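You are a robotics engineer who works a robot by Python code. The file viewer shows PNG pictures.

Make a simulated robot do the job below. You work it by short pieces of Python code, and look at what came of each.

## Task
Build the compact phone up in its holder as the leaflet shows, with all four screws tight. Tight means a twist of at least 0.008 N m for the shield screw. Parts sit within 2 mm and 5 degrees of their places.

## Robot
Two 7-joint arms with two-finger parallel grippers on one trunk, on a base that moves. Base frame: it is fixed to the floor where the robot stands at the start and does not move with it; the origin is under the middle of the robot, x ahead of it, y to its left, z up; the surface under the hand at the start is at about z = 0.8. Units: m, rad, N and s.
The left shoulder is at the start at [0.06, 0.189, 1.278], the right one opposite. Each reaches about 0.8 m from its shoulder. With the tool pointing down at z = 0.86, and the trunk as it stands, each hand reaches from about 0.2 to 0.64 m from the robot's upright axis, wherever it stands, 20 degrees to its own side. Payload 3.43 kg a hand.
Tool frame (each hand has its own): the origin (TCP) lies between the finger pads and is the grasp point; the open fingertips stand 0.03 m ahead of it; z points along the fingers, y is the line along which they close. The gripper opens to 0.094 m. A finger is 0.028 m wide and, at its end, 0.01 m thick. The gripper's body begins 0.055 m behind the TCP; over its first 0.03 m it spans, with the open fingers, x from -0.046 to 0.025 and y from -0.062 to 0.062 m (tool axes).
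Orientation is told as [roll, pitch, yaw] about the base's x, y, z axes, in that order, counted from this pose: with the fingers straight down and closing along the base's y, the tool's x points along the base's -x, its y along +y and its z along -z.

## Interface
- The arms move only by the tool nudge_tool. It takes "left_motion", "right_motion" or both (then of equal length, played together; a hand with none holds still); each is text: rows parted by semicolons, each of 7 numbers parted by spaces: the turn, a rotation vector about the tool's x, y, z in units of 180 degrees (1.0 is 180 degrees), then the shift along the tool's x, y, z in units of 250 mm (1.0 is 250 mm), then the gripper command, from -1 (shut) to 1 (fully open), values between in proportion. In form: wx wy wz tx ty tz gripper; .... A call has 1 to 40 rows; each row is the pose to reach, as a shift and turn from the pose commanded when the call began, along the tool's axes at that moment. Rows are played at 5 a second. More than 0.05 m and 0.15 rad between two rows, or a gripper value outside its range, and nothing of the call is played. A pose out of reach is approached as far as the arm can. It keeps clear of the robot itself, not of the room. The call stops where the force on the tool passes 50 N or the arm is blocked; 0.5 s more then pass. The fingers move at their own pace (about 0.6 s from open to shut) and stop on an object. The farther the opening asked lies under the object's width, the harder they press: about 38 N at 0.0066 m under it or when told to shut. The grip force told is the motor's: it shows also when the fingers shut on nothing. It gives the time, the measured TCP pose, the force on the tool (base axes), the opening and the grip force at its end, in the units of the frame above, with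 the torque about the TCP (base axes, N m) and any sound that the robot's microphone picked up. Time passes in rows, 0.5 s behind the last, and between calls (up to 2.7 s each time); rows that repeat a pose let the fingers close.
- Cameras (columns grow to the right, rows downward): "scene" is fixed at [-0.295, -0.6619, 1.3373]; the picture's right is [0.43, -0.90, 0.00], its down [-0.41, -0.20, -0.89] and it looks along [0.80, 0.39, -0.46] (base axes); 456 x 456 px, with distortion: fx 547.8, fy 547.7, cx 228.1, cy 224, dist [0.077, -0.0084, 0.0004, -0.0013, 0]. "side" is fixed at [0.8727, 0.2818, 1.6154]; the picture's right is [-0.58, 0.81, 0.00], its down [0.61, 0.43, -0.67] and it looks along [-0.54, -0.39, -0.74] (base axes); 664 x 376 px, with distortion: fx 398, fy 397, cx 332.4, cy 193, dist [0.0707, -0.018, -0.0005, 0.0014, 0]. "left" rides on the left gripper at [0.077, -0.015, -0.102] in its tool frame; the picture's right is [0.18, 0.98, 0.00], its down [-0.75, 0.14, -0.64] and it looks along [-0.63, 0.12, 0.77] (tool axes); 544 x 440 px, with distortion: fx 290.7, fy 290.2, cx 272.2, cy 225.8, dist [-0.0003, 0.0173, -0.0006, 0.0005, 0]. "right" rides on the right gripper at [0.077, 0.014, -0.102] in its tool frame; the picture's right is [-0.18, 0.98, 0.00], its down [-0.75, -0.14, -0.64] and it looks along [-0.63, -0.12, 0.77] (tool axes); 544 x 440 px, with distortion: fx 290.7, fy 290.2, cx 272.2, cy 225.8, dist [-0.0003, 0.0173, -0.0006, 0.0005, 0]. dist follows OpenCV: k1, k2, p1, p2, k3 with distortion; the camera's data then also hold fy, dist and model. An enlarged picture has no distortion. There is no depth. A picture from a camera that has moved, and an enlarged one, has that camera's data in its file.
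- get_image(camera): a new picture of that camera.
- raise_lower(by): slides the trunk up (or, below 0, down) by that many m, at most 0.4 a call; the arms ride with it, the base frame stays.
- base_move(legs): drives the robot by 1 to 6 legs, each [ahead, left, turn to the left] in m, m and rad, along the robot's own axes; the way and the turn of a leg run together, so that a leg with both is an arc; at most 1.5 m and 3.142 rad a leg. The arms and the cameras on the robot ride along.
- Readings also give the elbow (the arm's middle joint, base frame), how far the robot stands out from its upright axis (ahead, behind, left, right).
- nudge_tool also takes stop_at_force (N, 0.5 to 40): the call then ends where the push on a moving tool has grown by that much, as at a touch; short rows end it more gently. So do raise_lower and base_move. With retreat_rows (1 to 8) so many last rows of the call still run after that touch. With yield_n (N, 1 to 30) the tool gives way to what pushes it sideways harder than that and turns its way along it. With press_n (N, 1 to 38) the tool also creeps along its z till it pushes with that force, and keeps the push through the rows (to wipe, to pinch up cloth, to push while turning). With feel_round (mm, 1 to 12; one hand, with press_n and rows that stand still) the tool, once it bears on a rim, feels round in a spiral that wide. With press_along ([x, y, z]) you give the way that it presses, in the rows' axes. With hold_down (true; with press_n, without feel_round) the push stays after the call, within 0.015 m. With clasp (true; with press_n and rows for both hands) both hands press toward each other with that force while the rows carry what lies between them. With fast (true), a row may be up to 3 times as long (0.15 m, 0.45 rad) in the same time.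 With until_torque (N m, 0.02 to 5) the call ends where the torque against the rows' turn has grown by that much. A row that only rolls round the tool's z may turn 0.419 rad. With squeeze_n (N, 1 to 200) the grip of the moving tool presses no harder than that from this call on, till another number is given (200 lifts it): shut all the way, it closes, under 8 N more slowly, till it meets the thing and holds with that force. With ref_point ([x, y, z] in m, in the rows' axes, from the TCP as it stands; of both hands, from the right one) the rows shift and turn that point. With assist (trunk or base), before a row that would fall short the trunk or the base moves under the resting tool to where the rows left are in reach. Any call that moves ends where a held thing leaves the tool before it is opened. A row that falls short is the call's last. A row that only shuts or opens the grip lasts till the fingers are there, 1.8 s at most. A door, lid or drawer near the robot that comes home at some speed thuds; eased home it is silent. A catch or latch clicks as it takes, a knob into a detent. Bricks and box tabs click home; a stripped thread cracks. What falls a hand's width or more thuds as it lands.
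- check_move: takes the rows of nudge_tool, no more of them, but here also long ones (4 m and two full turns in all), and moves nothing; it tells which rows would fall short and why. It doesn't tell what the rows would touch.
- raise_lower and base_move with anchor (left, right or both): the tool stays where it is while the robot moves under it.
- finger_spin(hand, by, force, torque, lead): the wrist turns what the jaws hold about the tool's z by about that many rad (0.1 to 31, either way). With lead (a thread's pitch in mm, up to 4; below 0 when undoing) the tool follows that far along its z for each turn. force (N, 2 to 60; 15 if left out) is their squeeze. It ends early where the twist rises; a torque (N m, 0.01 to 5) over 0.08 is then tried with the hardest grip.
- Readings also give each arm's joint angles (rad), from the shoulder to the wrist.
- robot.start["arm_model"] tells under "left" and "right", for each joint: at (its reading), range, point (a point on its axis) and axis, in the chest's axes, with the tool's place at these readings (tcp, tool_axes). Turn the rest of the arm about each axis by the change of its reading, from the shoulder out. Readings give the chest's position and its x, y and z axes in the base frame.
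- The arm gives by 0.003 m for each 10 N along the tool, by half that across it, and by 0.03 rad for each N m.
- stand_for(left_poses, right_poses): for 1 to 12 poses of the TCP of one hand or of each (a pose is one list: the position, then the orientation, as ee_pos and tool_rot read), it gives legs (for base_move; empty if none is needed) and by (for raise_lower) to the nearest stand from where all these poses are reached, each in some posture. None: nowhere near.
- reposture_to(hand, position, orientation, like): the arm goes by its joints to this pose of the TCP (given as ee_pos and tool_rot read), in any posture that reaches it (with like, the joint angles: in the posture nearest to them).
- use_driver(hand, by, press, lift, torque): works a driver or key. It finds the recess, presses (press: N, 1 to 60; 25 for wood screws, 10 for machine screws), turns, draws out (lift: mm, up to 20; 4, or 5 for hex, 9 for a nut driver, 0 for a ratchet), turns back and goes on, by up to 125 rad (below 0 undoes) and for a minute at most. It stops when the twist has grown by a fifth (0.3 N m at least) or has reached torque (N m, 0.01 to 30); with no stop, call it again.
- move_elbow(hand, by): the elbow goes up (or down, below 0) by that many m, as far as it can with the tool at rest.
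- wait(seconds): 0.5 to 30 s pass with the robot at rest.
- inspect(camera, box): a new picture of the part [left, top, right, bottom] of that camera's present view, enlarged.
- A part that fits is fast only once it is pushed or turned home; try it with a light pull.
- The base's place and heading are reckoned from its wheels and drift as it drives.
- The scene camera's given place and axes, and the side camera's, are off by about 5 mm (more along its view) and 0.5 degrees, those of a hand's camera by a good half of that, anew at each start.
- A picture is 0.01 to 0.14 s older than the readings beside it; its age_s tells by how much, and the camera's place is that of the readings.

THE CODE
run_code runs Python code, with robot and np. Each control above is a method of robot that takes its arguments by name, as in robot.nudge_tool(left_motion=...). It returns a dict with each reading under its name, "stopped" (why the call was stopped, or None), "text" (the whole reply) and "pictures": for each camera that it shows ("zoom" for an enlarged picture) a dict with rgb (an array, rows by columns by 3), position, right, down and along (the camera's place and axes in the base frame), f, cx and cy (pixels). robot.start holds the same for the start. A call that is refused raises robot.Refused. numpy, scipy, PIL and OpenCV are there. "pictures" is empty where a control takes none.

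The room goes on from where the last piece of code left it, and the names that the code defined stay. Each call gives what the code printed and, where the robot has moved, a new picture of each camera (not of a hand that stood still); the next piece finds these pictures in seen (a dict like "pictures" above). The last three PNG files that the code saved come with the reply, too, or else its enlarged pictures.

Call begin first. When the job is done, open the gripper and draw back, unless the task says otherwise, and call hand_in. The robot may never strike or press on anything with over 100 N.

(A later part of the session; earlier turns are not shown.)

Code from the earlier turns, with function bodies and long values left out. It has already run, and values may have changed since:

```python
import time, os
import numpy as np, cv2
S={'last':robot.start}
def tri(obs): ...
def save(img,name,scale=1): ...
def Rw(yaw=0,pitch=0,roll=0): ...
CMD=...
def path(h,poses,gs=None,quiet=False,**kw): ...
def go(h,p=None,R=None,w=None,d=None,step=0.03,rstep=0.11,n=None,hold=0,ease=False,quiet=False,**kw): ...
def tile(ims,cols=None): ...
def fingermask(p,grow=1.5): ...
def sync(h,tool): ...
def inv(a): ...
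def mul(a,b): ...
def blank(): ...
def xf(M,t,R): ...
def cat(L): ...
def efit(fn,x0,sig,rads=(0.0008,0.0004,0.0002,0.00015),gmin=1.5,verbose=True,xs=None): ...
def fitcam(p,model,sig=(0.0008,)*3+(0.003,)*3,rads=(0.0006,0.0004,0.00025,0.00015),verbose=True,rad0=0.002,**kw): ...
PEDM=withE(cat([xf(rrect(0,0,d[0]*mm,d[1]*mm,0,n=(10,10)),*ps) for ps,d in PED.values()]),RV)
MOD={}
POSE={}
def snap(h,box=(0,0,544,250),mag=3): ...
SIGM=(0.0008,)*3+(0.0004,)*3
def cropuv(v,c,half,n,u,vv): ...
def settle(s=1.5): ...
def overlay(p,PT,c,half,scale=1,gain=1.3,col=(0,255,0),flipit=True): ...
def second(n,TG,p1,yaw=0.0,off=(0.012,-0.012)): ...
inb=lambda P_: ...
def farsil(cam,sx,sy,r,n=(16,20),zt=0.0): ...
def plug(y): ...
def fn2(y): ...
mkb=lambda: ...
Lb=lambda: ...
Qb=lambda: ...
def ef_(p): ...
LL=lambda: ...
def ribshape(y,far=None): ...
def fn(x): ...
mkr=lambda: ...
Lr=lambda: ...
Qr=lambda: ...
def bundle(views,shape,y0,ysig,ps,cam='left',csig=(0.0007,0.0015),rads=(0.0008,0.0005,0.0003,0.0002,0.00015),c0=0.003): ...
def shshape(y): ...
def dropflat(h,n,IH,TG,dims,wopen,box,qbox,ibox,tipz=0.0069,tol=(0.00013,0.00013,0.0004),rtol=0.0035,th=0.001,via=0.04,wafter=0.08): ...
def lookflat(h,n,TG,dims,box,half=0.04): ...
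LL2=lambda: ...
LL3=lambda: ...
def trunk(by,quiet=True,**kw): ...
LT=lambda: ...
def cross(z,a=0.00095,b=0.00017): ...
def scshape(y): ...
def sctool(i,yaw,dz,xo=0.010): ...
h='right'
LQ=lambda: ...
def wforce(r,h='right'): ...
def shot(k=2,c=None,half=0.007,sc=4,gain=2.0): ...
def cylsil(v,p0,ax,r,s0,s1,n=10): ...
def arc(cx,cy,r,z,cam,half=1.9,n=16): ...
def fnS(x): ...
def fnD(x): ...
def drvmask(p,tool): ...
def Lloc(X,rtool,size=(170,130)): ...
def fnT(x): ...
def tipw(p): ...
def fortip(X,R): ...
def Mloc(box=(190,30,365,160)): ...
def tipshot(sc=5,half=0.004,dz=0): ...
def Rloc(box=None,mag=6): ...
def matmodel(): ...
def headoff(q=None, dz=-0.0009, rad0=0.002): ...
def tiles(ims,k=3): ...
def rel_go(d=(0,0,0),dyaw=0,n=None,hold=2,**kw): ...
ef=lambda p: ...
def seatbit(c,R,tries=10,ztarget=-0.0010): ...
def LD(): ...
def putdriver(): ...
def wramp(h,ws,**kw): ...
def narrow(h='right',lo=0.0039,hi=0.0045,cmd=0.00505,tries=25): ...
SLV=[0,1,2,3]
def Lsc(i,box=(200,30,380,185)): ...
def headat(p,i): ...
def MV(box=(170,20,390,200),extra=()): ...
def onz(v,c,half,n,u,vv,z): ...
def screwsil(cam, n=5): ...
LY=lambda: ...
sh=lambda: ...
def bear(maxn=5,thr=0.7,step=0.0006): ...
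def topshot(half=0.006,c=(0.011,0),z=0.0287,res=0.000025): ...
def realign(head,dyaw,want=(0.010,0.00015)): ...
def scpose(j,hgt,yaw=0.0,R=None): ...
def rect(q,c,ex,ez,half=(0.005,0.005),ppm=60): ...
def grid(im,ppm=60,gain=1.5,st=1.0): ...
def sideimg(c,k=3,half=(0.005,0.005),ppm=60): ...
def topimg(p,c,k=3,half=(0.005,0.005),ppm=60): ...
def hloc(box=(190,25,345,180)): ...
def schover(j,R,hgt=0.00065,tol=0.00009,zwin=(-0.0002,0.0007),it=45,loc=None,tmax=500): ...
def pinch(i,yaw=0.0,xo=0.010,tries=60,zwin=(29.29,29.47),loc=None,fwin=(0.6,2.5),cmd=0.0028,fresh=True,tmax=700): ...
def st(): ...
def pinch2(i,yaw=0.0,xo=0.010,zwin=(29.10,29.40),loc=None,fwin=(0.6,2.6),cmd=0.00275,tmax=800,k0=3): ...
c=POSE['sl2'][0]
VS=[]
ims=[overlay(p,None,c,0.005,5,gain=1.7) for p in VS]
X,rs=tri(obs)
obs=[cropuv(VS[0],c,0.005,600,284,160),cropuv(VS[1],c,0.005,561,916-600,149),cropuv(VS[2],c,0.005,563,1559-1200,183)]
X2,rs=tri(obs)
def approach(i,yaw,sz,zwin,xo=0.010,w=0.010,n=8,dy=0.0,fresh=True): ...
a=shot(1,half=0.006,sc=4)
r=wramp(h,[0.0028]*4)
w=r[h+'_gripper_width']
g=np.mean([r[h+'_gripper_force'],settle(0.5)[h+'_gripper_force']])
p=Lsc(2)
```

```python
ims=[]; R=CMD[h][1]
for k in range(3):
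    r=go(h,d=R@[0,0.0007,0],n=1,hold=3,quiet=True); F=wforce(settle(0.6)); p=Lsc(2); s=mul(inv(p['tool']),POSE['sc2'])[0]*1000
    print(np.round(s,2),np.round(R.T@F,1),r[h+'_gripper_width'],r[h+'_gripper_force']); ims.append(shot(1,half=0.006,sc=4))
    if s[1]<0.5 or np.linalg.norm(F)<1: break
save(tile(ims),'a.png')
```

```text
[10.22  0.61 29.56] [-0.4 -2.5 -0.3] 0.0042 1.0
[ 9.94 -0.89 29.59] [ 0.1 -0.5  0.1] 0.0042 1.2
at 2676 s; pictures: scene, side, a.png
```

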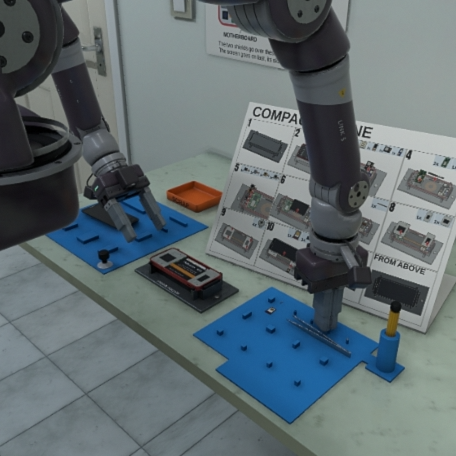

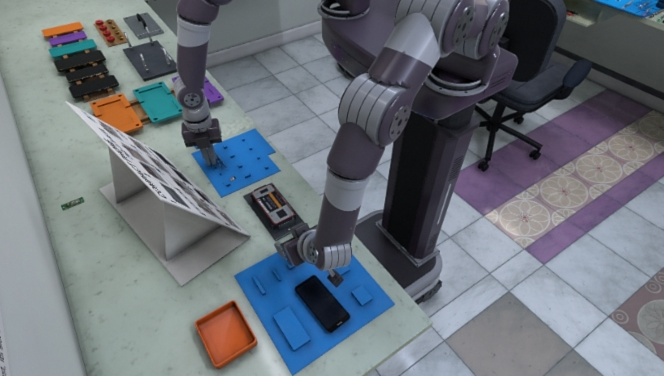

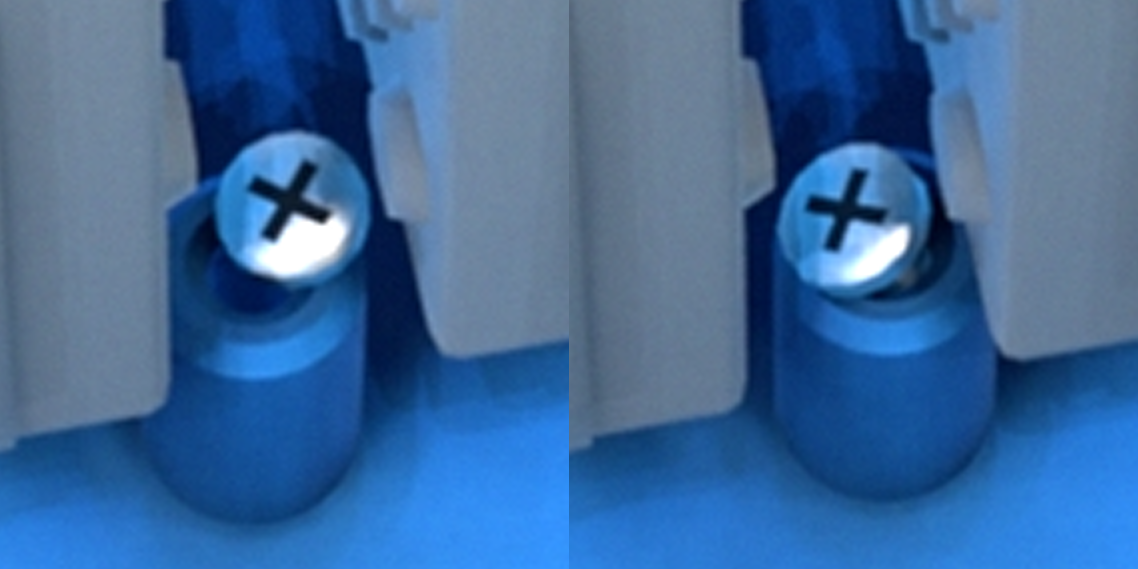

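```python
r=wramp(h,[0.010]*3); a=shot(1,half=0.006,sc=4)
go(h,d=[0,0,0.004],hold=4,quiet=True); settle(2); b=shot(1,half=0.006,sc=4)
save(tile([a,b]),'a.png')
```

```text
at 2680 s; pictures: scene, right, side, a.png
```

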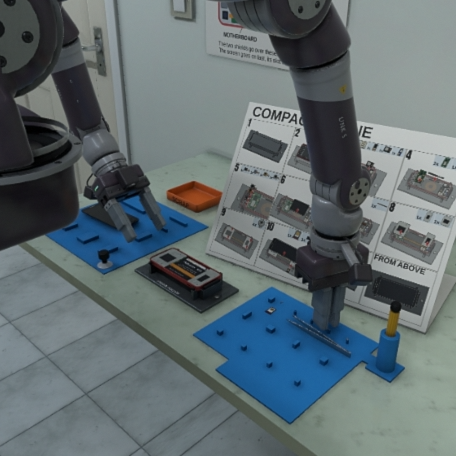

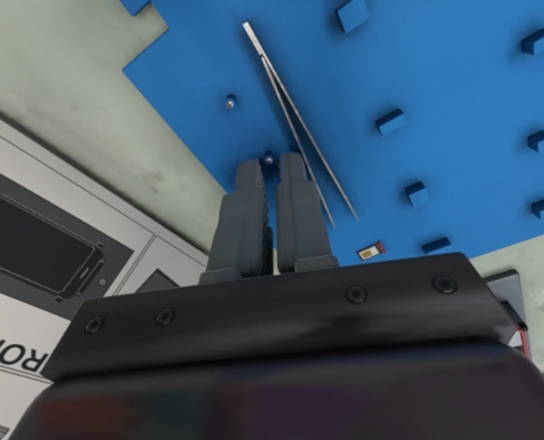

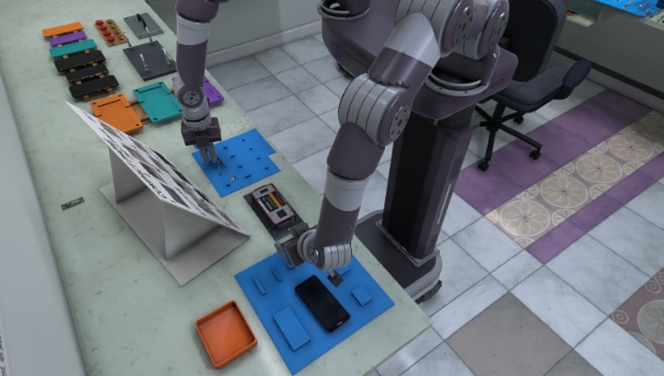

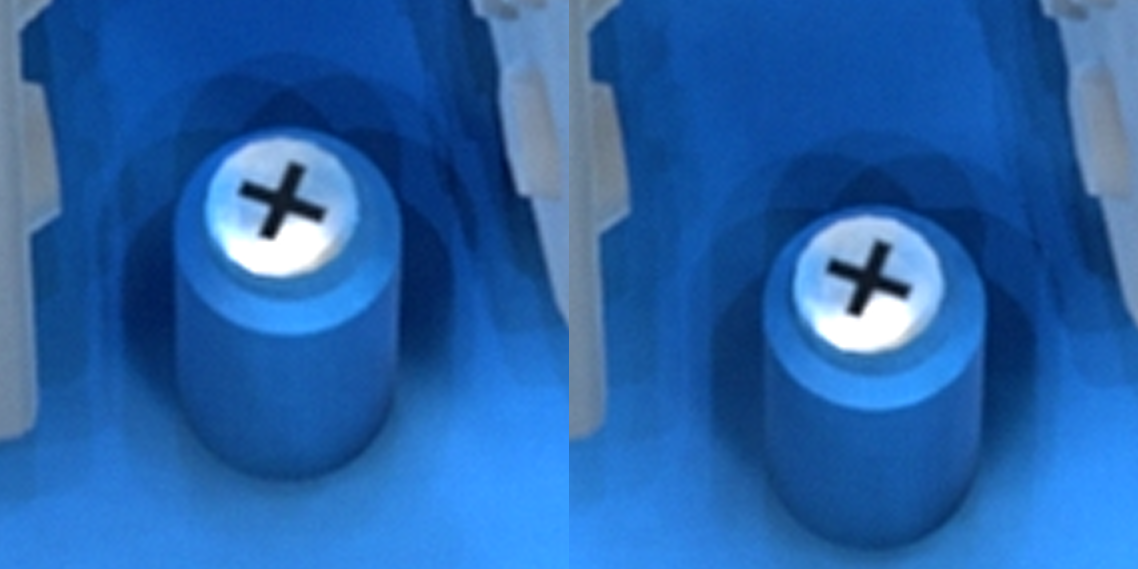

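```python
def pinch3(i,yaw=0.0,xo=0.010,zwin=(29.10,29.36),fwin=(0.6,2.8),cmd=0.00275,tmax=800,k0=2,wo=0.0072):
    c=POSE['sc%d'%i]; t0=time.time(); R=Rw(yaw); T=(c[0]-R@[xo,0.00015,0.0292],R); k=k0
    def meas():
        p=Lsc(i); assert p['q_fit']>0.5; return p,mul(inv(p['tool']),c)[0]*1000
    while time.time()-t0<tmax:
        r=path(h,[(T[0]+[0,0,0.0012],T[1])]*2+[(T[0]+[0,0,0.0005],T[1])]+[T]*5,quiet=True)
        p,s=meas(); F=wforce(r); e=p['tool'][0]-T[0]; e[2]+=0 if F[2]<0.7 else -F[2]*0.0003
        k+=1; CMD[h]=(CMD[h][0]+e/min(k,8),CMD[h][1]); print('%.2f'%s[2],end=' ')
        while zwin[0]<s[2]<zwin[1] and F[2]<1:
            if S['last'][h+'_gripper_width']<0.0061:
                wramp(h,[0.011]*3); wramp(h,[wo]*4); p,s=meas(); continue
            r=wramp(h,[cmd]*4); w=r[h+'_gripper_width']; g=np.mean([r[h+'_gripper_force'],settle(0.5)[h+'_gripper_force']]); F=wforce(S['last'])
            p,s=meas(); hd=(headat(p,i)-c[0])*1000; print('\n     closed',w,round(g,1),np.round(s,2),np.round(F,1),'head',np.round(hd,2))
            if fwin[0]<g<fwin[1] and 0.00285<w<0.00325 and abs(s[1]-0.15)<0.42 and np.hypot(*F[:2])<0.9 and s[2]<29.45:
                save(shot(1,half=0.006),'a.png'); return p,s
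            r=wramp(h,[wo]*4); F=wforce(r); p,s=meas(); hd=(headat(p,i)-c[0])*1000
            if np.hypot(*hd[:2])>0.5 or efit.inl<6: print('head off',hd,efit.inl); save(shot(1,half=0.006),'a.png'); return None
    save(shot(1,half=0.006),'a.png'); return None
c=POSE['sc2'][0]
go(h,d=[0,0,0.01],quiet=True)
go(h,c+[0.01,0,0.04],Rw(0),step=0.015,hold=4,quiet=True,w=0.0072); p=Lsc(2); print(p['q_fit']); sync(h,p['tool'])
go(h,c+[0.01,0,0.034],Rw(0),hold=4,quiet=True); p=Lsc(2); sync(h,p['tool']); print(S['last'][h+'_gripper_width'])
res=pinch3(2); print(res[1:] if res else None)
```

```text
0.8504672897196262
0.0073
29.57 29.74 28.81 29.63 29.72 29.72 29.74 29.74 28.78 29.00 28.98 29.03 29.31 
     closed 0.0033 3.2 [10.11  0.19 29.38] [-0.   0.5  0.1] head [ 0.06 -0.39  0.  ]
head off [-0.722  -0.7759 -0.0001] 13
None
at 2718 s; pictures: scene, right, side, a.png
```

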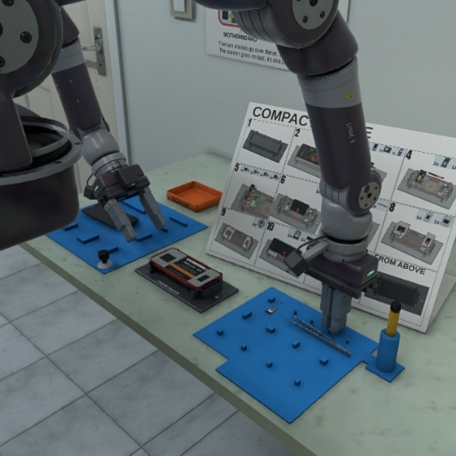

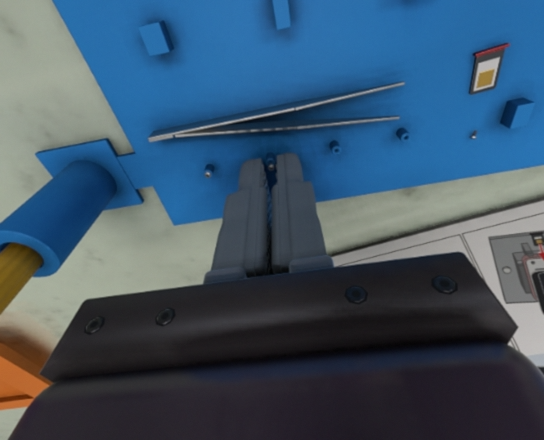

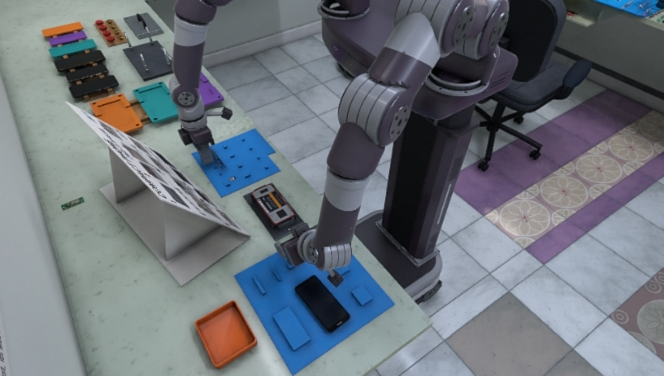

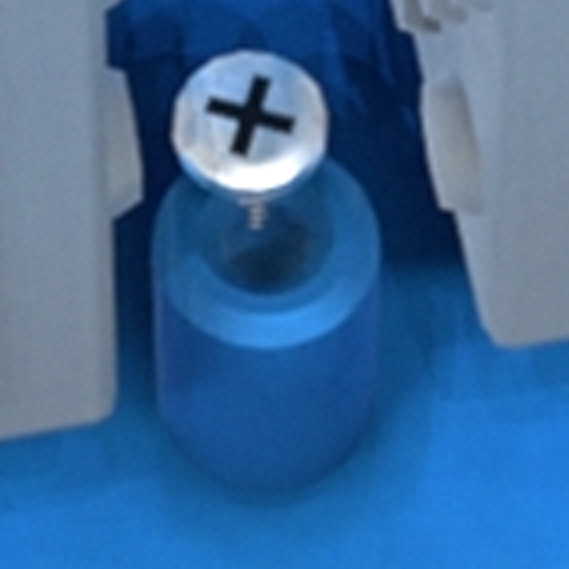

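```python
def closetill(fwin,cmd=0.00275,wo=0.0075,n=12,wwin=(0.0028,0.0033)):
    for k in range(n):
        r=wramp(h,[cmd]*5); w=r[h+'_gripper_width']; g=np.mean([r[h+'_gripper_force']]+[settle(0.5)[h+'_gripper_force'] for _ in range(3)]); F=wforce(S['last'])
        print('   closed',w,round(g,1),np.round(F,1))
        if fwin[0]<g<fwin[1] and wwin[0]<=w<=wwin[1]: return True
        r=wramp(h,[wo]*4)
        if r[h+'_gripper_width']<0.0061: wramp(h,[0.012]*3); wramp(h,[wo]*4)
    return False
go(h,d=[0,0,0.001],quiet=True)
p,s=approach(2,0.0,29.7,(29.4,29.8),xo=0.0116,fresh=False)
a=shot(1,half=0.006,sc=4)
ok=closetill((1.8,3.2),cmd=0.0027)
p=Lsc(2); print(ok,np.round(mul(inv(p['tool']),POSE['sc2'])[0]*1000,2))
save(tile([a,shot(1,half=0.006,sc=4)]),'a.png')
```

```text
at [11.1   0.37 29.97] [-0.   0.2  0.2]
at [11.8  -0.26 29.12] [-0.1  0.2 -0.2]
at [11.33 -0.23 30.16] [ 0.2 -0.1 -0.1]
at [12.03  0.37 29.53] [ 0.3 -0.1  0.1]
   closed 0.0034 0.3 [ 0.1  0.7 -0. ]
   closed 0.0035 3.2 [-0.  -0.6 -0.7]
   closed 0.0033 2.2 [-0.   1.3  0. ]
True [11.93  0.2  29.76]
at 2771 s; pictures: scene, right, side, a.png
```

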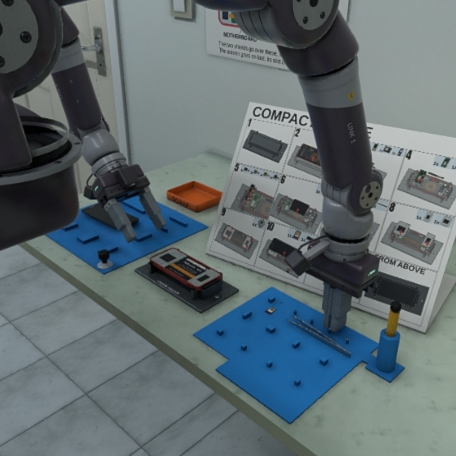

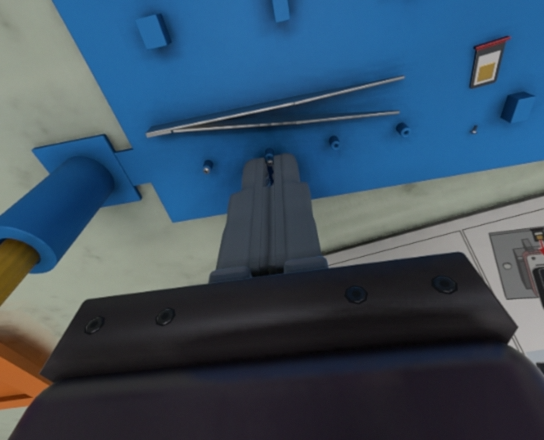

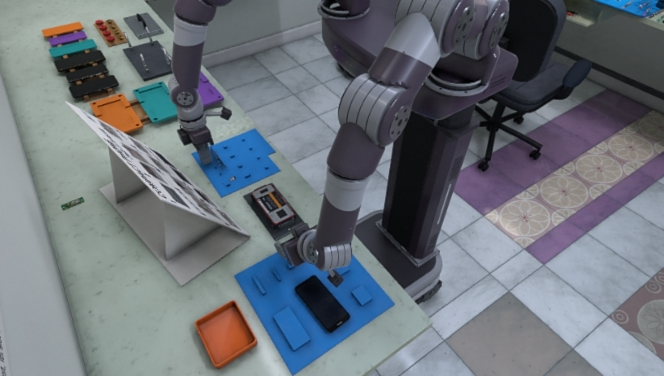

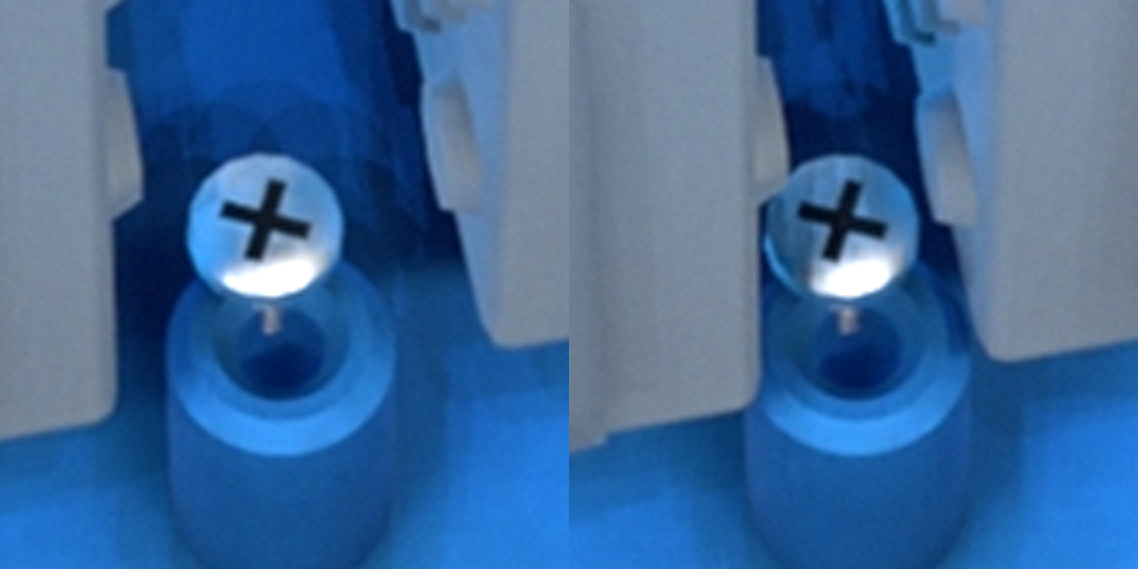

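```python
ims=[]; R=CMD[h][1]
for k in range(3):
    r=go(h,d=[-0.0007,0.0001,0],n=1,hold=2,quiet=True); F=wforce(settle(0.6)); p=Lsc(2); s=mul(inv(p['tool']),POSE['sc2'])[0]*1000
    print(np.round(s,2),np.round(F,1),r[h+'_gripper_width'],r[h+'_gripper_force']); ims.append(shot(1,half=0.006,sc=4))
    if r['stopped']: break
save(tile(ims),'a.png')
```

```text
[11.48  0.15 29.79] [-0.   0.4 -0.1] 0.0033 2.1
[10.31  0.06 29.74] [-0.3 -1.7 -0.3] 0.0033 2.3
[10.4   0.13 29.64] [-0.2 -2.4  0.2] 0.0033 1.6
at 2775 s; pictures: scene, side, a.png
```

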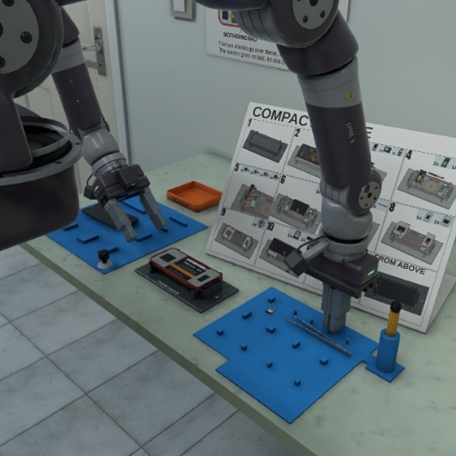

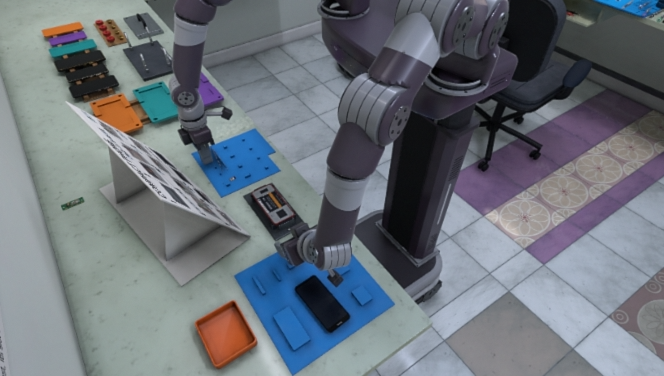

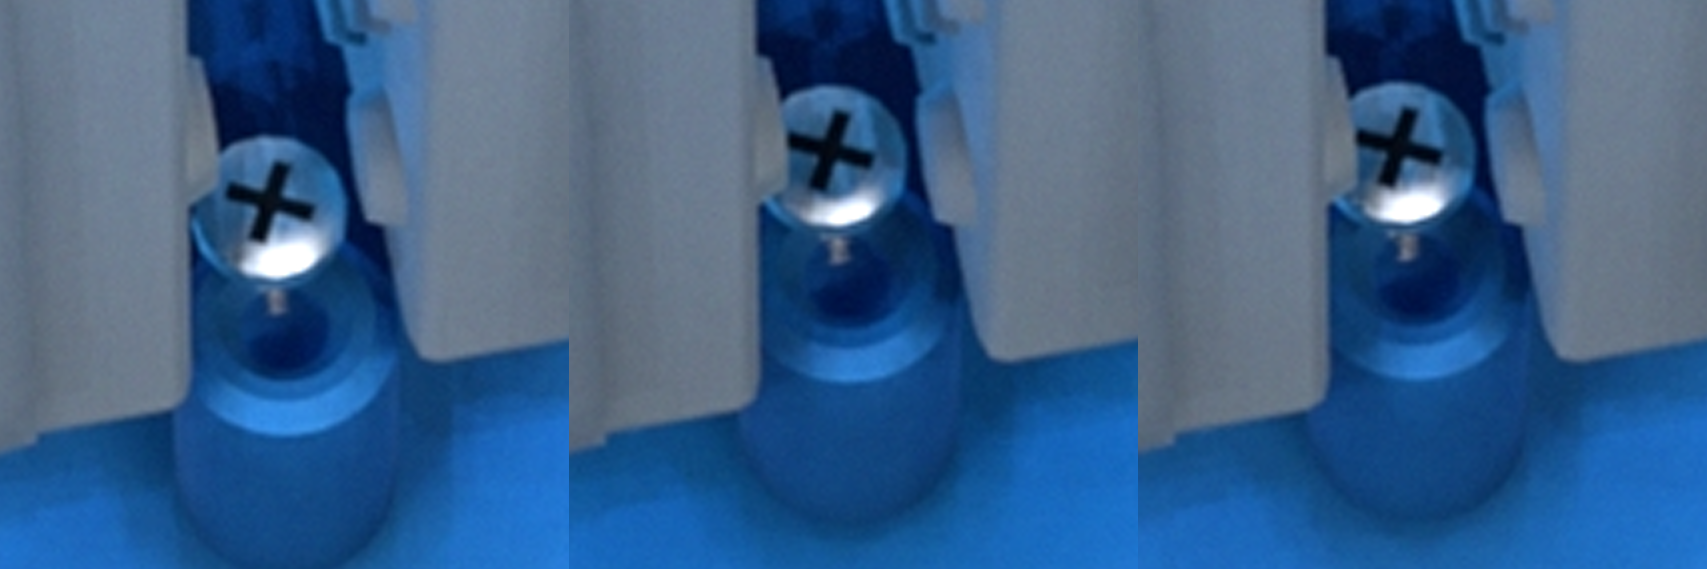

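```python
def unwedge(i,yaw=1.2):
    c=POSE['sc%d'%i][0]; wramp(h,[0.010]*4); go(h,d=[0,0,0.008],quiet=True)
    R=Rw(yaw); go(h,c-R@[0.01,0,0.038],R,hold=4,quiet=True); p=Lsc(i); sync(h,p['tool'])
    p,s=approach(i,yaw,29.8,(29.45,30.0)); ims=[shot(1,half=0.005,sc=3)]
    r=wramp(h,[0.0030]*4)
    for k in range(4):
        r=go(h,d=R@[0,0.0005,0],n=1,hold=3,quiet=True); F=wforce(settle(0.6)); p=Lsc(i); s=mul(inv(p['tool']),POSE['sc%d'%i])[0]*1000
        print(np.round(s,2),np.round(R.T@F,1),r[h+'_gripper_width'],r[h+'_gripper_force']); ims.append(shot(1,half=0.005,sc=3))
        if s[1]<-0.2 or np.linalg.norm(F)<0.8: break
    return ims
ims=unwedge(2); save(tile(ims),'a.png')
```

```text
at [10.    0.22 30.46] [-0.2  0.   0. ]
at [10.72  0.18 29.51] [ 0.3  0.  -0.1]
[10.54  1.36 30.01] [-0.1 -2.7 -0.3] 0.0031 1.8
[10.28 -0.66 29.91] [-0.2 -3.1  0.1] 0.0031 2.2
at 2820 s; pictures: scene, right, side, a.png
```

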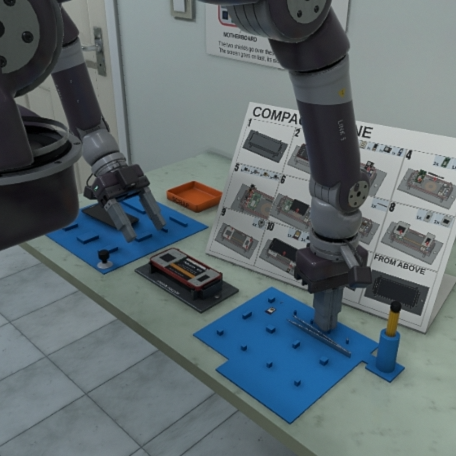

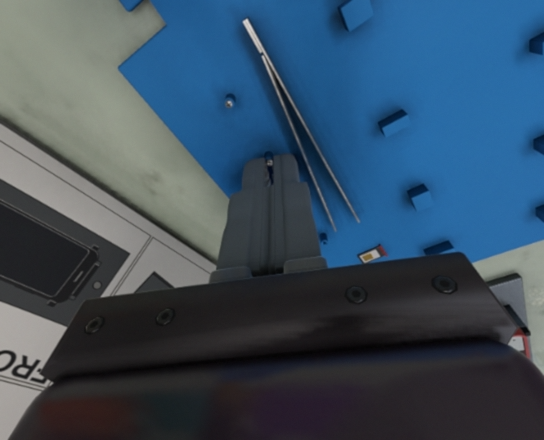

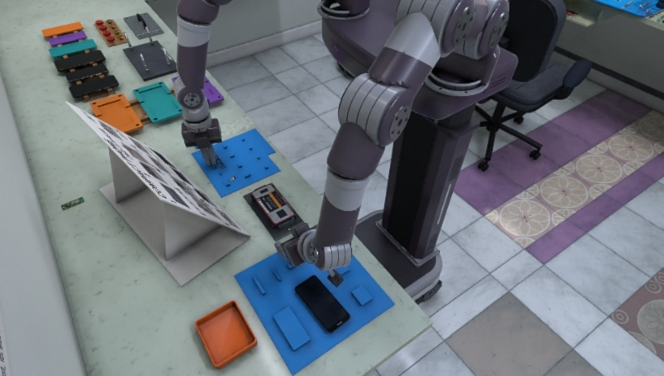

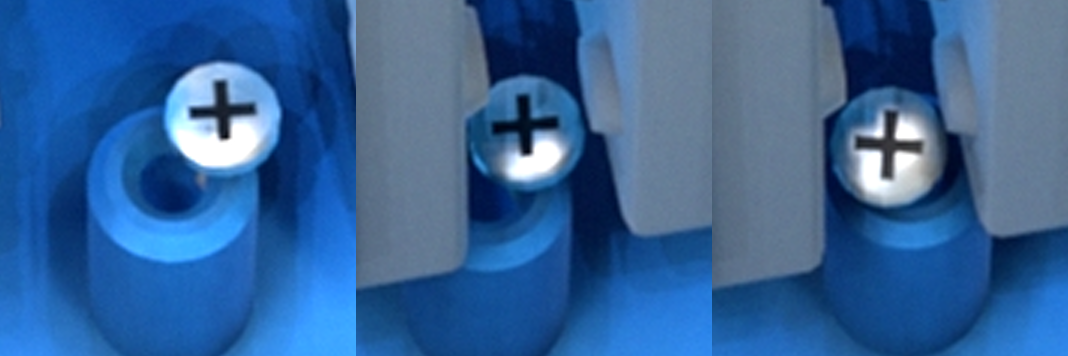

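```python
R=CMD[h][1]; ims=[shot(1,half=0.005,sc=4)]
r=go(h,d=R@[0,-0.001,0],n=1,hold=2,quiet=True); F=wforce(settle(0.6)); p=Lsc(2); s=mul(inv(p['tool']),POSE['sc2'])[0]*1000
print(np.round(s,2),np.round(R.T@F,1),r[h+'_gripper_width'],r[h+'_gripper_force'],S['last'][h+'_gripper_force']); ims.append(shot(1,half=0.005,sc=4))
save(tile(ims),'a.png')
```

```text
[ 9.92  0.06 29.53] [ 0.2  0.  -0. ] 0.0031 1.5 1.4
at 2821 s; pictures: scene, side, a.png
```

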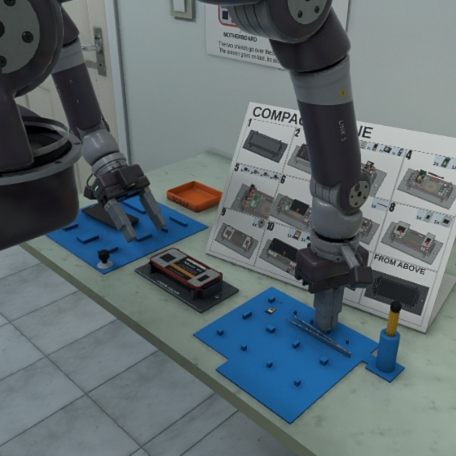

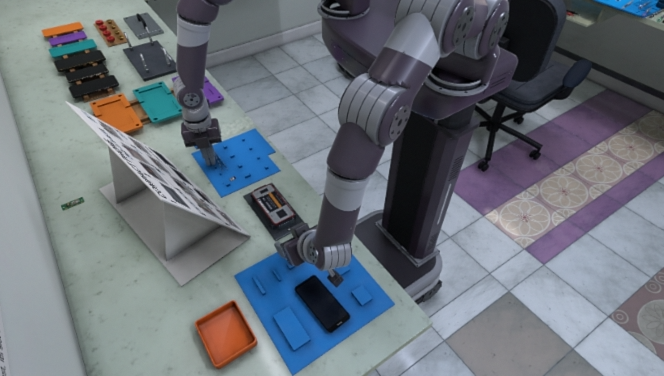

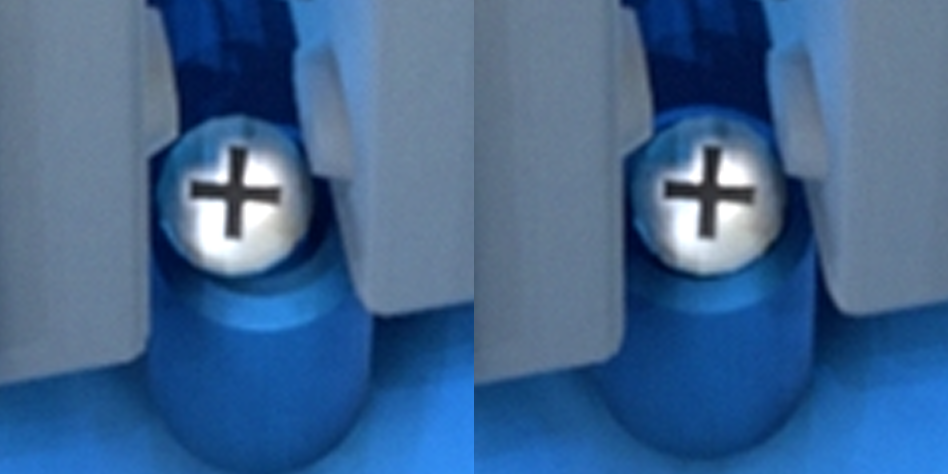

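```python
R=CMD[h][1]; ims=[shot(1,half=0.005,sc=4)]
r=go(h,d=R@[-0.0009,0,0],n=1,hold=2,quiet=True); F=wforce(settle(0.6)); p=Lsc(2); s=mul(inv(p['tool']),POSE['sc2'])[0]*1000
print(np.round(s,2),np.round(R.T@F,1),r[h+'_gripper_width'],r[h+'_gripper_force'],S['last'][h+'_gripper_force']); ims.append(shot(1,half=0.005,sc=4))
save(tile(ims),'a.png')
```

```text
[10.87 -0.05 30.14] [ 0.4 -0.1 -0.3] 0.0031 2.0 1.9
at 2823 s; pictures: scene, side, a.png
```

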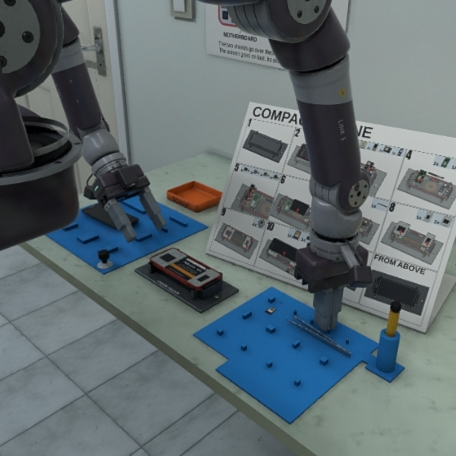

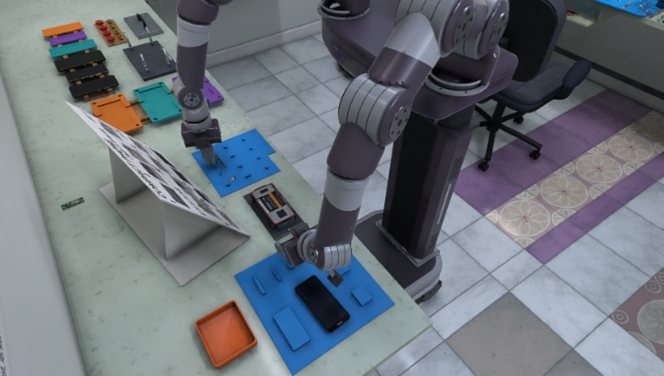

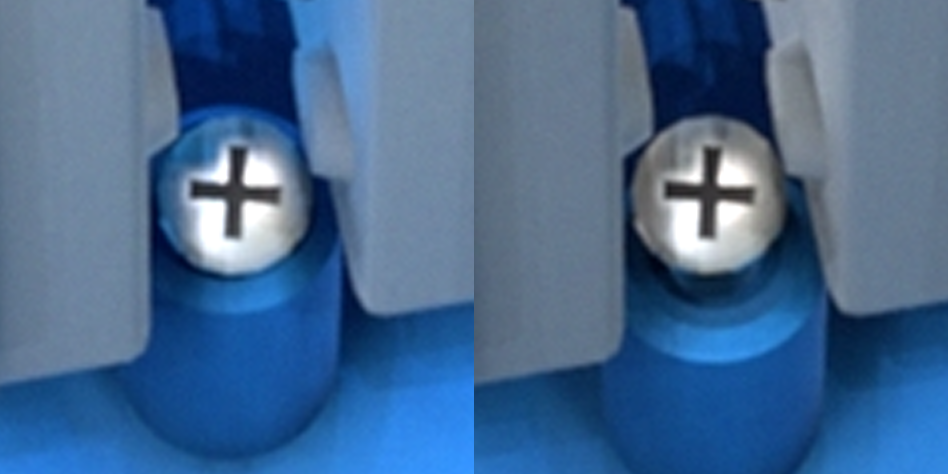

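```python
r=go(h,d=[0,0,0.02],n=1,hold=3,quiet=True)
print(r[h+'_gripper_width'],r[h+'_gripper_force'])
save(shot(3,half=0.005,sc=6),'a.png')
```

```text
0.0031 1.9
at 2823 s; pictures: scene, right, side, a.png
```

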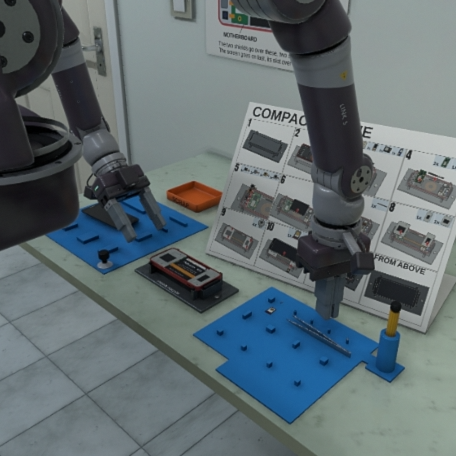

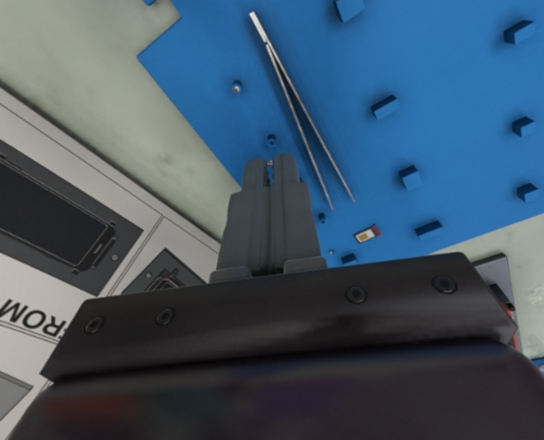

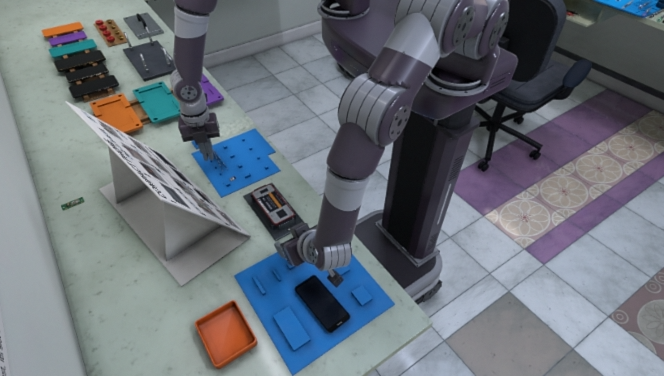

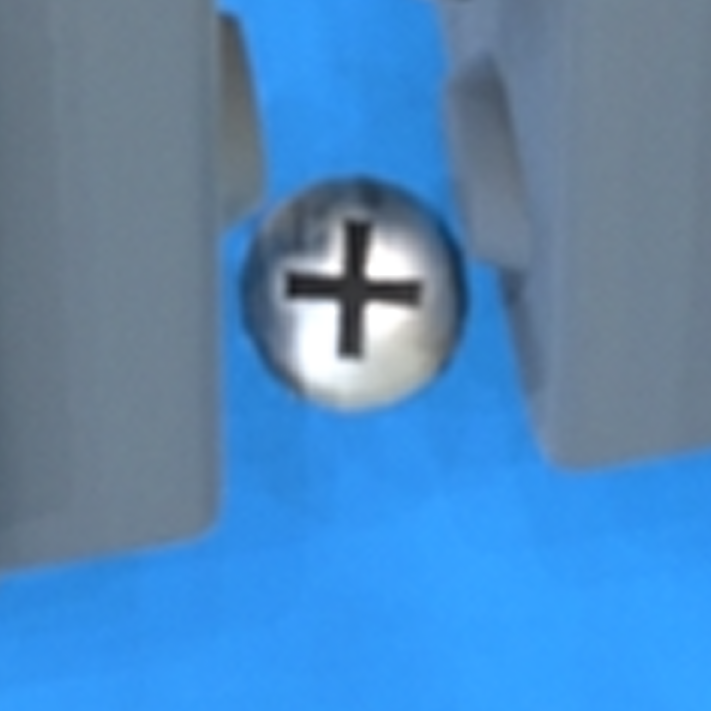

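```python
LEFT=[3]
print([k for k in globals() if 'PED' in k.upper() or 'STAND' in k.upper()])
P=PEDM[0]; sel=(np.abs(P[:,0]-0.0605)<0.012)&(np.abs(P[:,1]+0.1513)<0.012)
print(np.round(P[sel].min(0)*1000,2),np.round(P[sel].max(0)*1000,2)); print(np.round(P[sel]*1000,1))
blank()
```

```text
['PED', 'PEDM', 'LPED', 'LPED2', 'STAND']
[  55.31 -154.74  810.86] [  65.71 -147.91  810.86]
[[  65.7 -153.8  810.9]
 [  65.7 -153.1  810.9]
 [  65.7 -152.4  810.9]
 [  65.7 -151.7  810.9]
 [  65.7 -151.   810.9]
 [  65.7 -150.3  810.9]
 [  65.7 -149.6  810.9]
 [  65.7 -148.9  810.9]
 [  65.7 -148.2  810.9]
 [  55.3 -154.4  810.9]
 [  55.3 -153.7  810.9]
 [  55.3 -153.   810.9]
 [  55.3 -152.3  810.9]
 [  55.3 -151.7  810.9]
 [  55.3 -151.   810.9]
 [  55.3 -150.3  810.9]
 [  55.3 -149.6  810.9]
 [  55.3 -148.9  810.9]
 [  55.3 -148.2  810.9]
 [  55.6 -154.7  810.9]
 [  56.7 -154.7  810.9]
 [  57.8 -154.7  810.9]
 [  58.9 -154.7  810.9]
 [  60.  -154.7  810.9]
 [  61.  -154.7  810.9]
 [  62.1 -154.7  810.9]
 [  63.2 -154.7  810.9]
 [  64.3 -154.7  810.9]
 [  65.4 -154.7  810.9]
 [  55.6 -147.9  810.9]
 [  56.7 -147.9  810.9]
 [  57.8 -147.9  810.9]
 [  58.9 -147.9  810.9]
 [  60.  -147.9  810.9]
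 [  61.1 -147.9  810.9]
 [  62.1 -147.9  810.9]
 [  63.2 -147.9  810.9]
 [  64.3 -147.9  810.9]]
at 2823 s; pictures: z.png
```

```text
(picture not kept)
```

```python
go(h,d=[0,0,0.008],step=0.004,quiet=True)
go(h,[0.066,-0.22,0.868],Rw(0),step=0.01,rstep=0.05,ease=True,hold=1,quiet=True)
go(h,[0.0605,-0.1513,0.853],Rw(0),step=0.008,ease=True,hold=4,quiet=True)
def MV2(box=(150,20,380,190),rad0=0.003):
    p=snap('right',box,5); p['mask']=fingermask(p,1.0)
    m=cat([PEDM]+[xf(MOD['sl0'],*POSE['sl%d'%k]) for k in SLV])
    return fitcam(p,m,sig=SIGM,verbose=False,rad0=rad0)
p=MV2(rad0=0.005); print(p['q_fit'],np.round((p['tool'][0]-CMD[h][0])*1000,2)); assert p['q_fit']>0.55; sync(h,p['tool'])
go(h,[0.0620,-0.1513,0.8430],Rw(0),step=0.003,hold=4,quiet=True)
p=MV2(); print(p['q_fit'],np.round(p['tool'][0]*1000,2),S['last'][h+'_gripper_force'])
save(shot(2,half=0.006,sc=5),'a.png')
```

```text
0.7878787878787878 [-0.15  0.52  0.32]
0.9459459459459459 [  61.83 -151.44  843.38] 2.0
at 2835 s; pictures: scene, right, side, a.png
```

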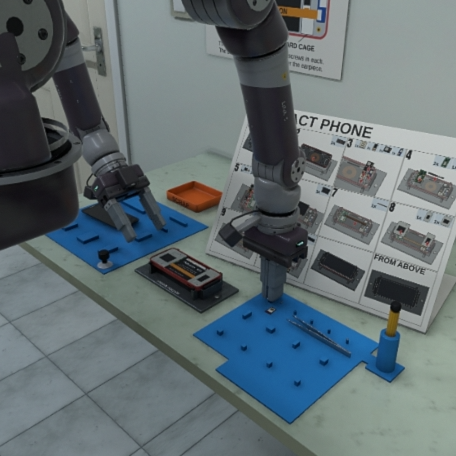

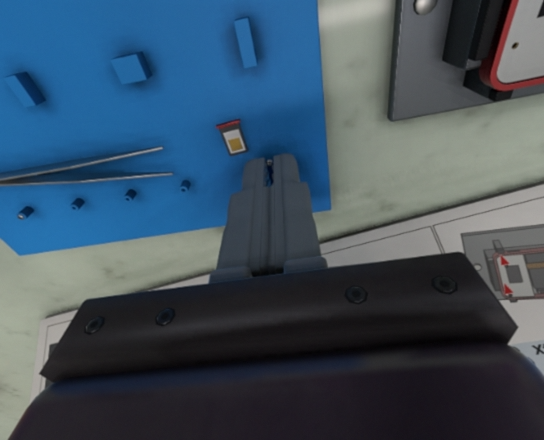

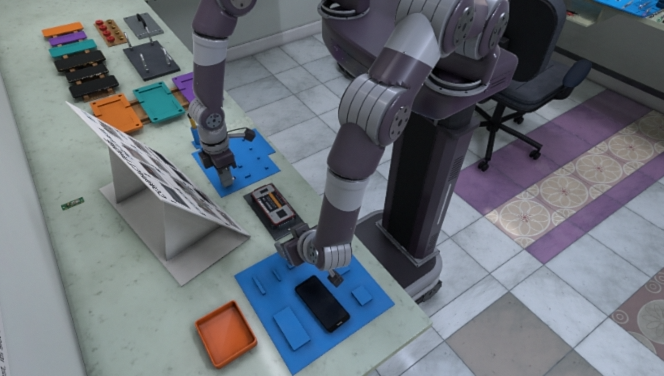

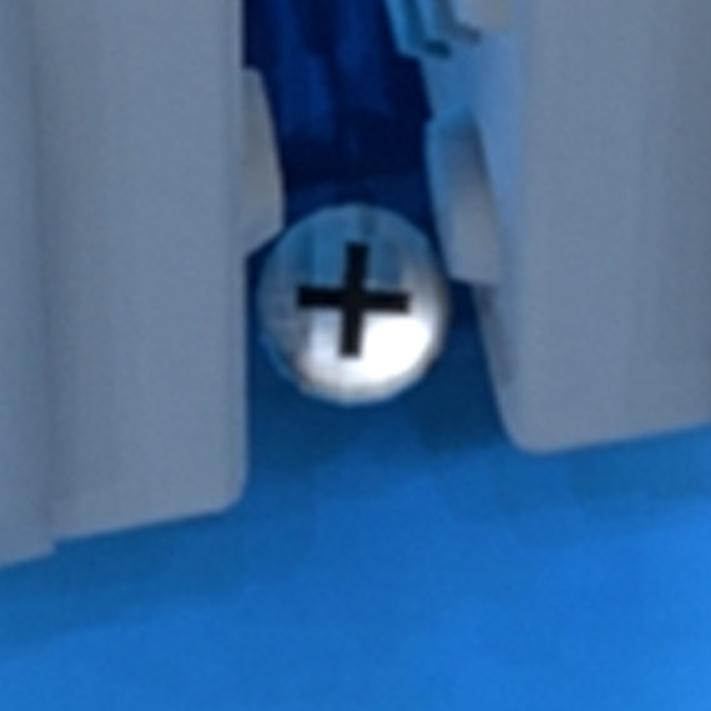

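```python
def crosspos(im,guess=None,ppm=59.3):
    g=im.astype(np.float32).max(2); g=cv2.GaussianBlur(g,(0,0),1.5)
    L=int(0.9*ppm); best=None
    for ang in range(0,90,6):
        K=np.zeros((2*L+21,2*L+21),np.float32); cc=L+10
        for a in (ang,ang+90):
            d=np.array([np.cos(np.radians(a)),np.sin(np.radians(a))])*L
            cv2.line(K,tuple(int(v) for v in cc-d),tuple(int(v) for v in cc+d),1,int(0.3*ppm))
        M=np.zeros_like(K); cv2.circle(M,(cc,cc),L+5,1,-1)
        sc=cv2.matchTemplate(g,1-K,cv2.TM_CCOEFF_NORMED,mask=M); sc[~np.isfinite(sc)]=0
        if guess is not None:
            yy,xx=np.mgrid[:sc.shape[0],:sc.shape[1]]; sc[np.hypot(xx+cc-guess[0],yy+cc-guess[1])>1.5*ppm]=0
        _,mx,_,loc=cv2.minMaxLoc(sc)
        if best is None or mx>best[0]: best=(mx,np.array(loc)+cc,ang)
    return best
im0=shot(2,half=0.006,sc=5); c0=crosspos(im0,(354,300)); print(c0)
ims=[im0[130:530,150:550]]
for X in np.arange(0.0632,0.0652,0.00025):
    go(h,[X,-0.1513,0.8427],Rw(0),n=1,hold=2,quiet=True); p=MV2(box=(200,60,340,160)); im=shot(1,half=0.006,sc=5); c1=crosspos(im,c0[1])
    print(round(X*1000,2),np.round(p['tool'][0]*1000,2),c1,S['last'][h+'_gripper_force'])
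    if np.abs(c1[1]-c0[1]).max()>2 or c1[0]<c0[0]-0.2: break
ims.append(shot(3,half=0.006,sc=5)[130:530,150:550]); save(tile([cv2.resize(i,None,fx=2,fy=2) for i in ims]),'a.png')
```

```text
(0.7427113056182861, array([354, 299]), 6)
63.2 [  62.8  -151.54  842.66] (0.7470362782478333, array([353, 299]), 6) 1.8
63.45 [  62.89 -151.59  842.64] (0.7496079802513123, array([354, 299]), 6) 1.8
63.7 [  62.92 -151.59  842.6 ] (0.7442490458488464, array([354, 299]), 6) 1.5
63.95 [  62.92 -151.6   842.56] (0.7534012198448181, array([354, 299]), 6) 1.6
   cam inl 1/5 tool [  64.2  -151.51  842.73] [0.001 0.001 0.003] -cmd [-0.   -0.21  0.03] [1. 1. 3.]
64.2 [  64.2  -151.51  842.73] (0.7499864101409912, array([354, 299]), 6) 1.7
64.45 [  63.82 -151.26  842.59] (0.7565090656280518, array([354, 299]), 6) 1.8
64.7 [  63.84 -151.3   842.56] (0.7525807023048401, array([354, 299]), 6) 2.0
   cam inl 0/0 tool [  64.95 -151.3   842.7 ] [0.001 0.001 0.003] -cmd [-0. -0.  0.] [1. 1. 3.]
64.95 [  64.95 -151.3   842.7 ] (0.7447822093963623, array([354, 299]), 6) 1.7
at 2840 s; pictures: scene, side, a.png
```

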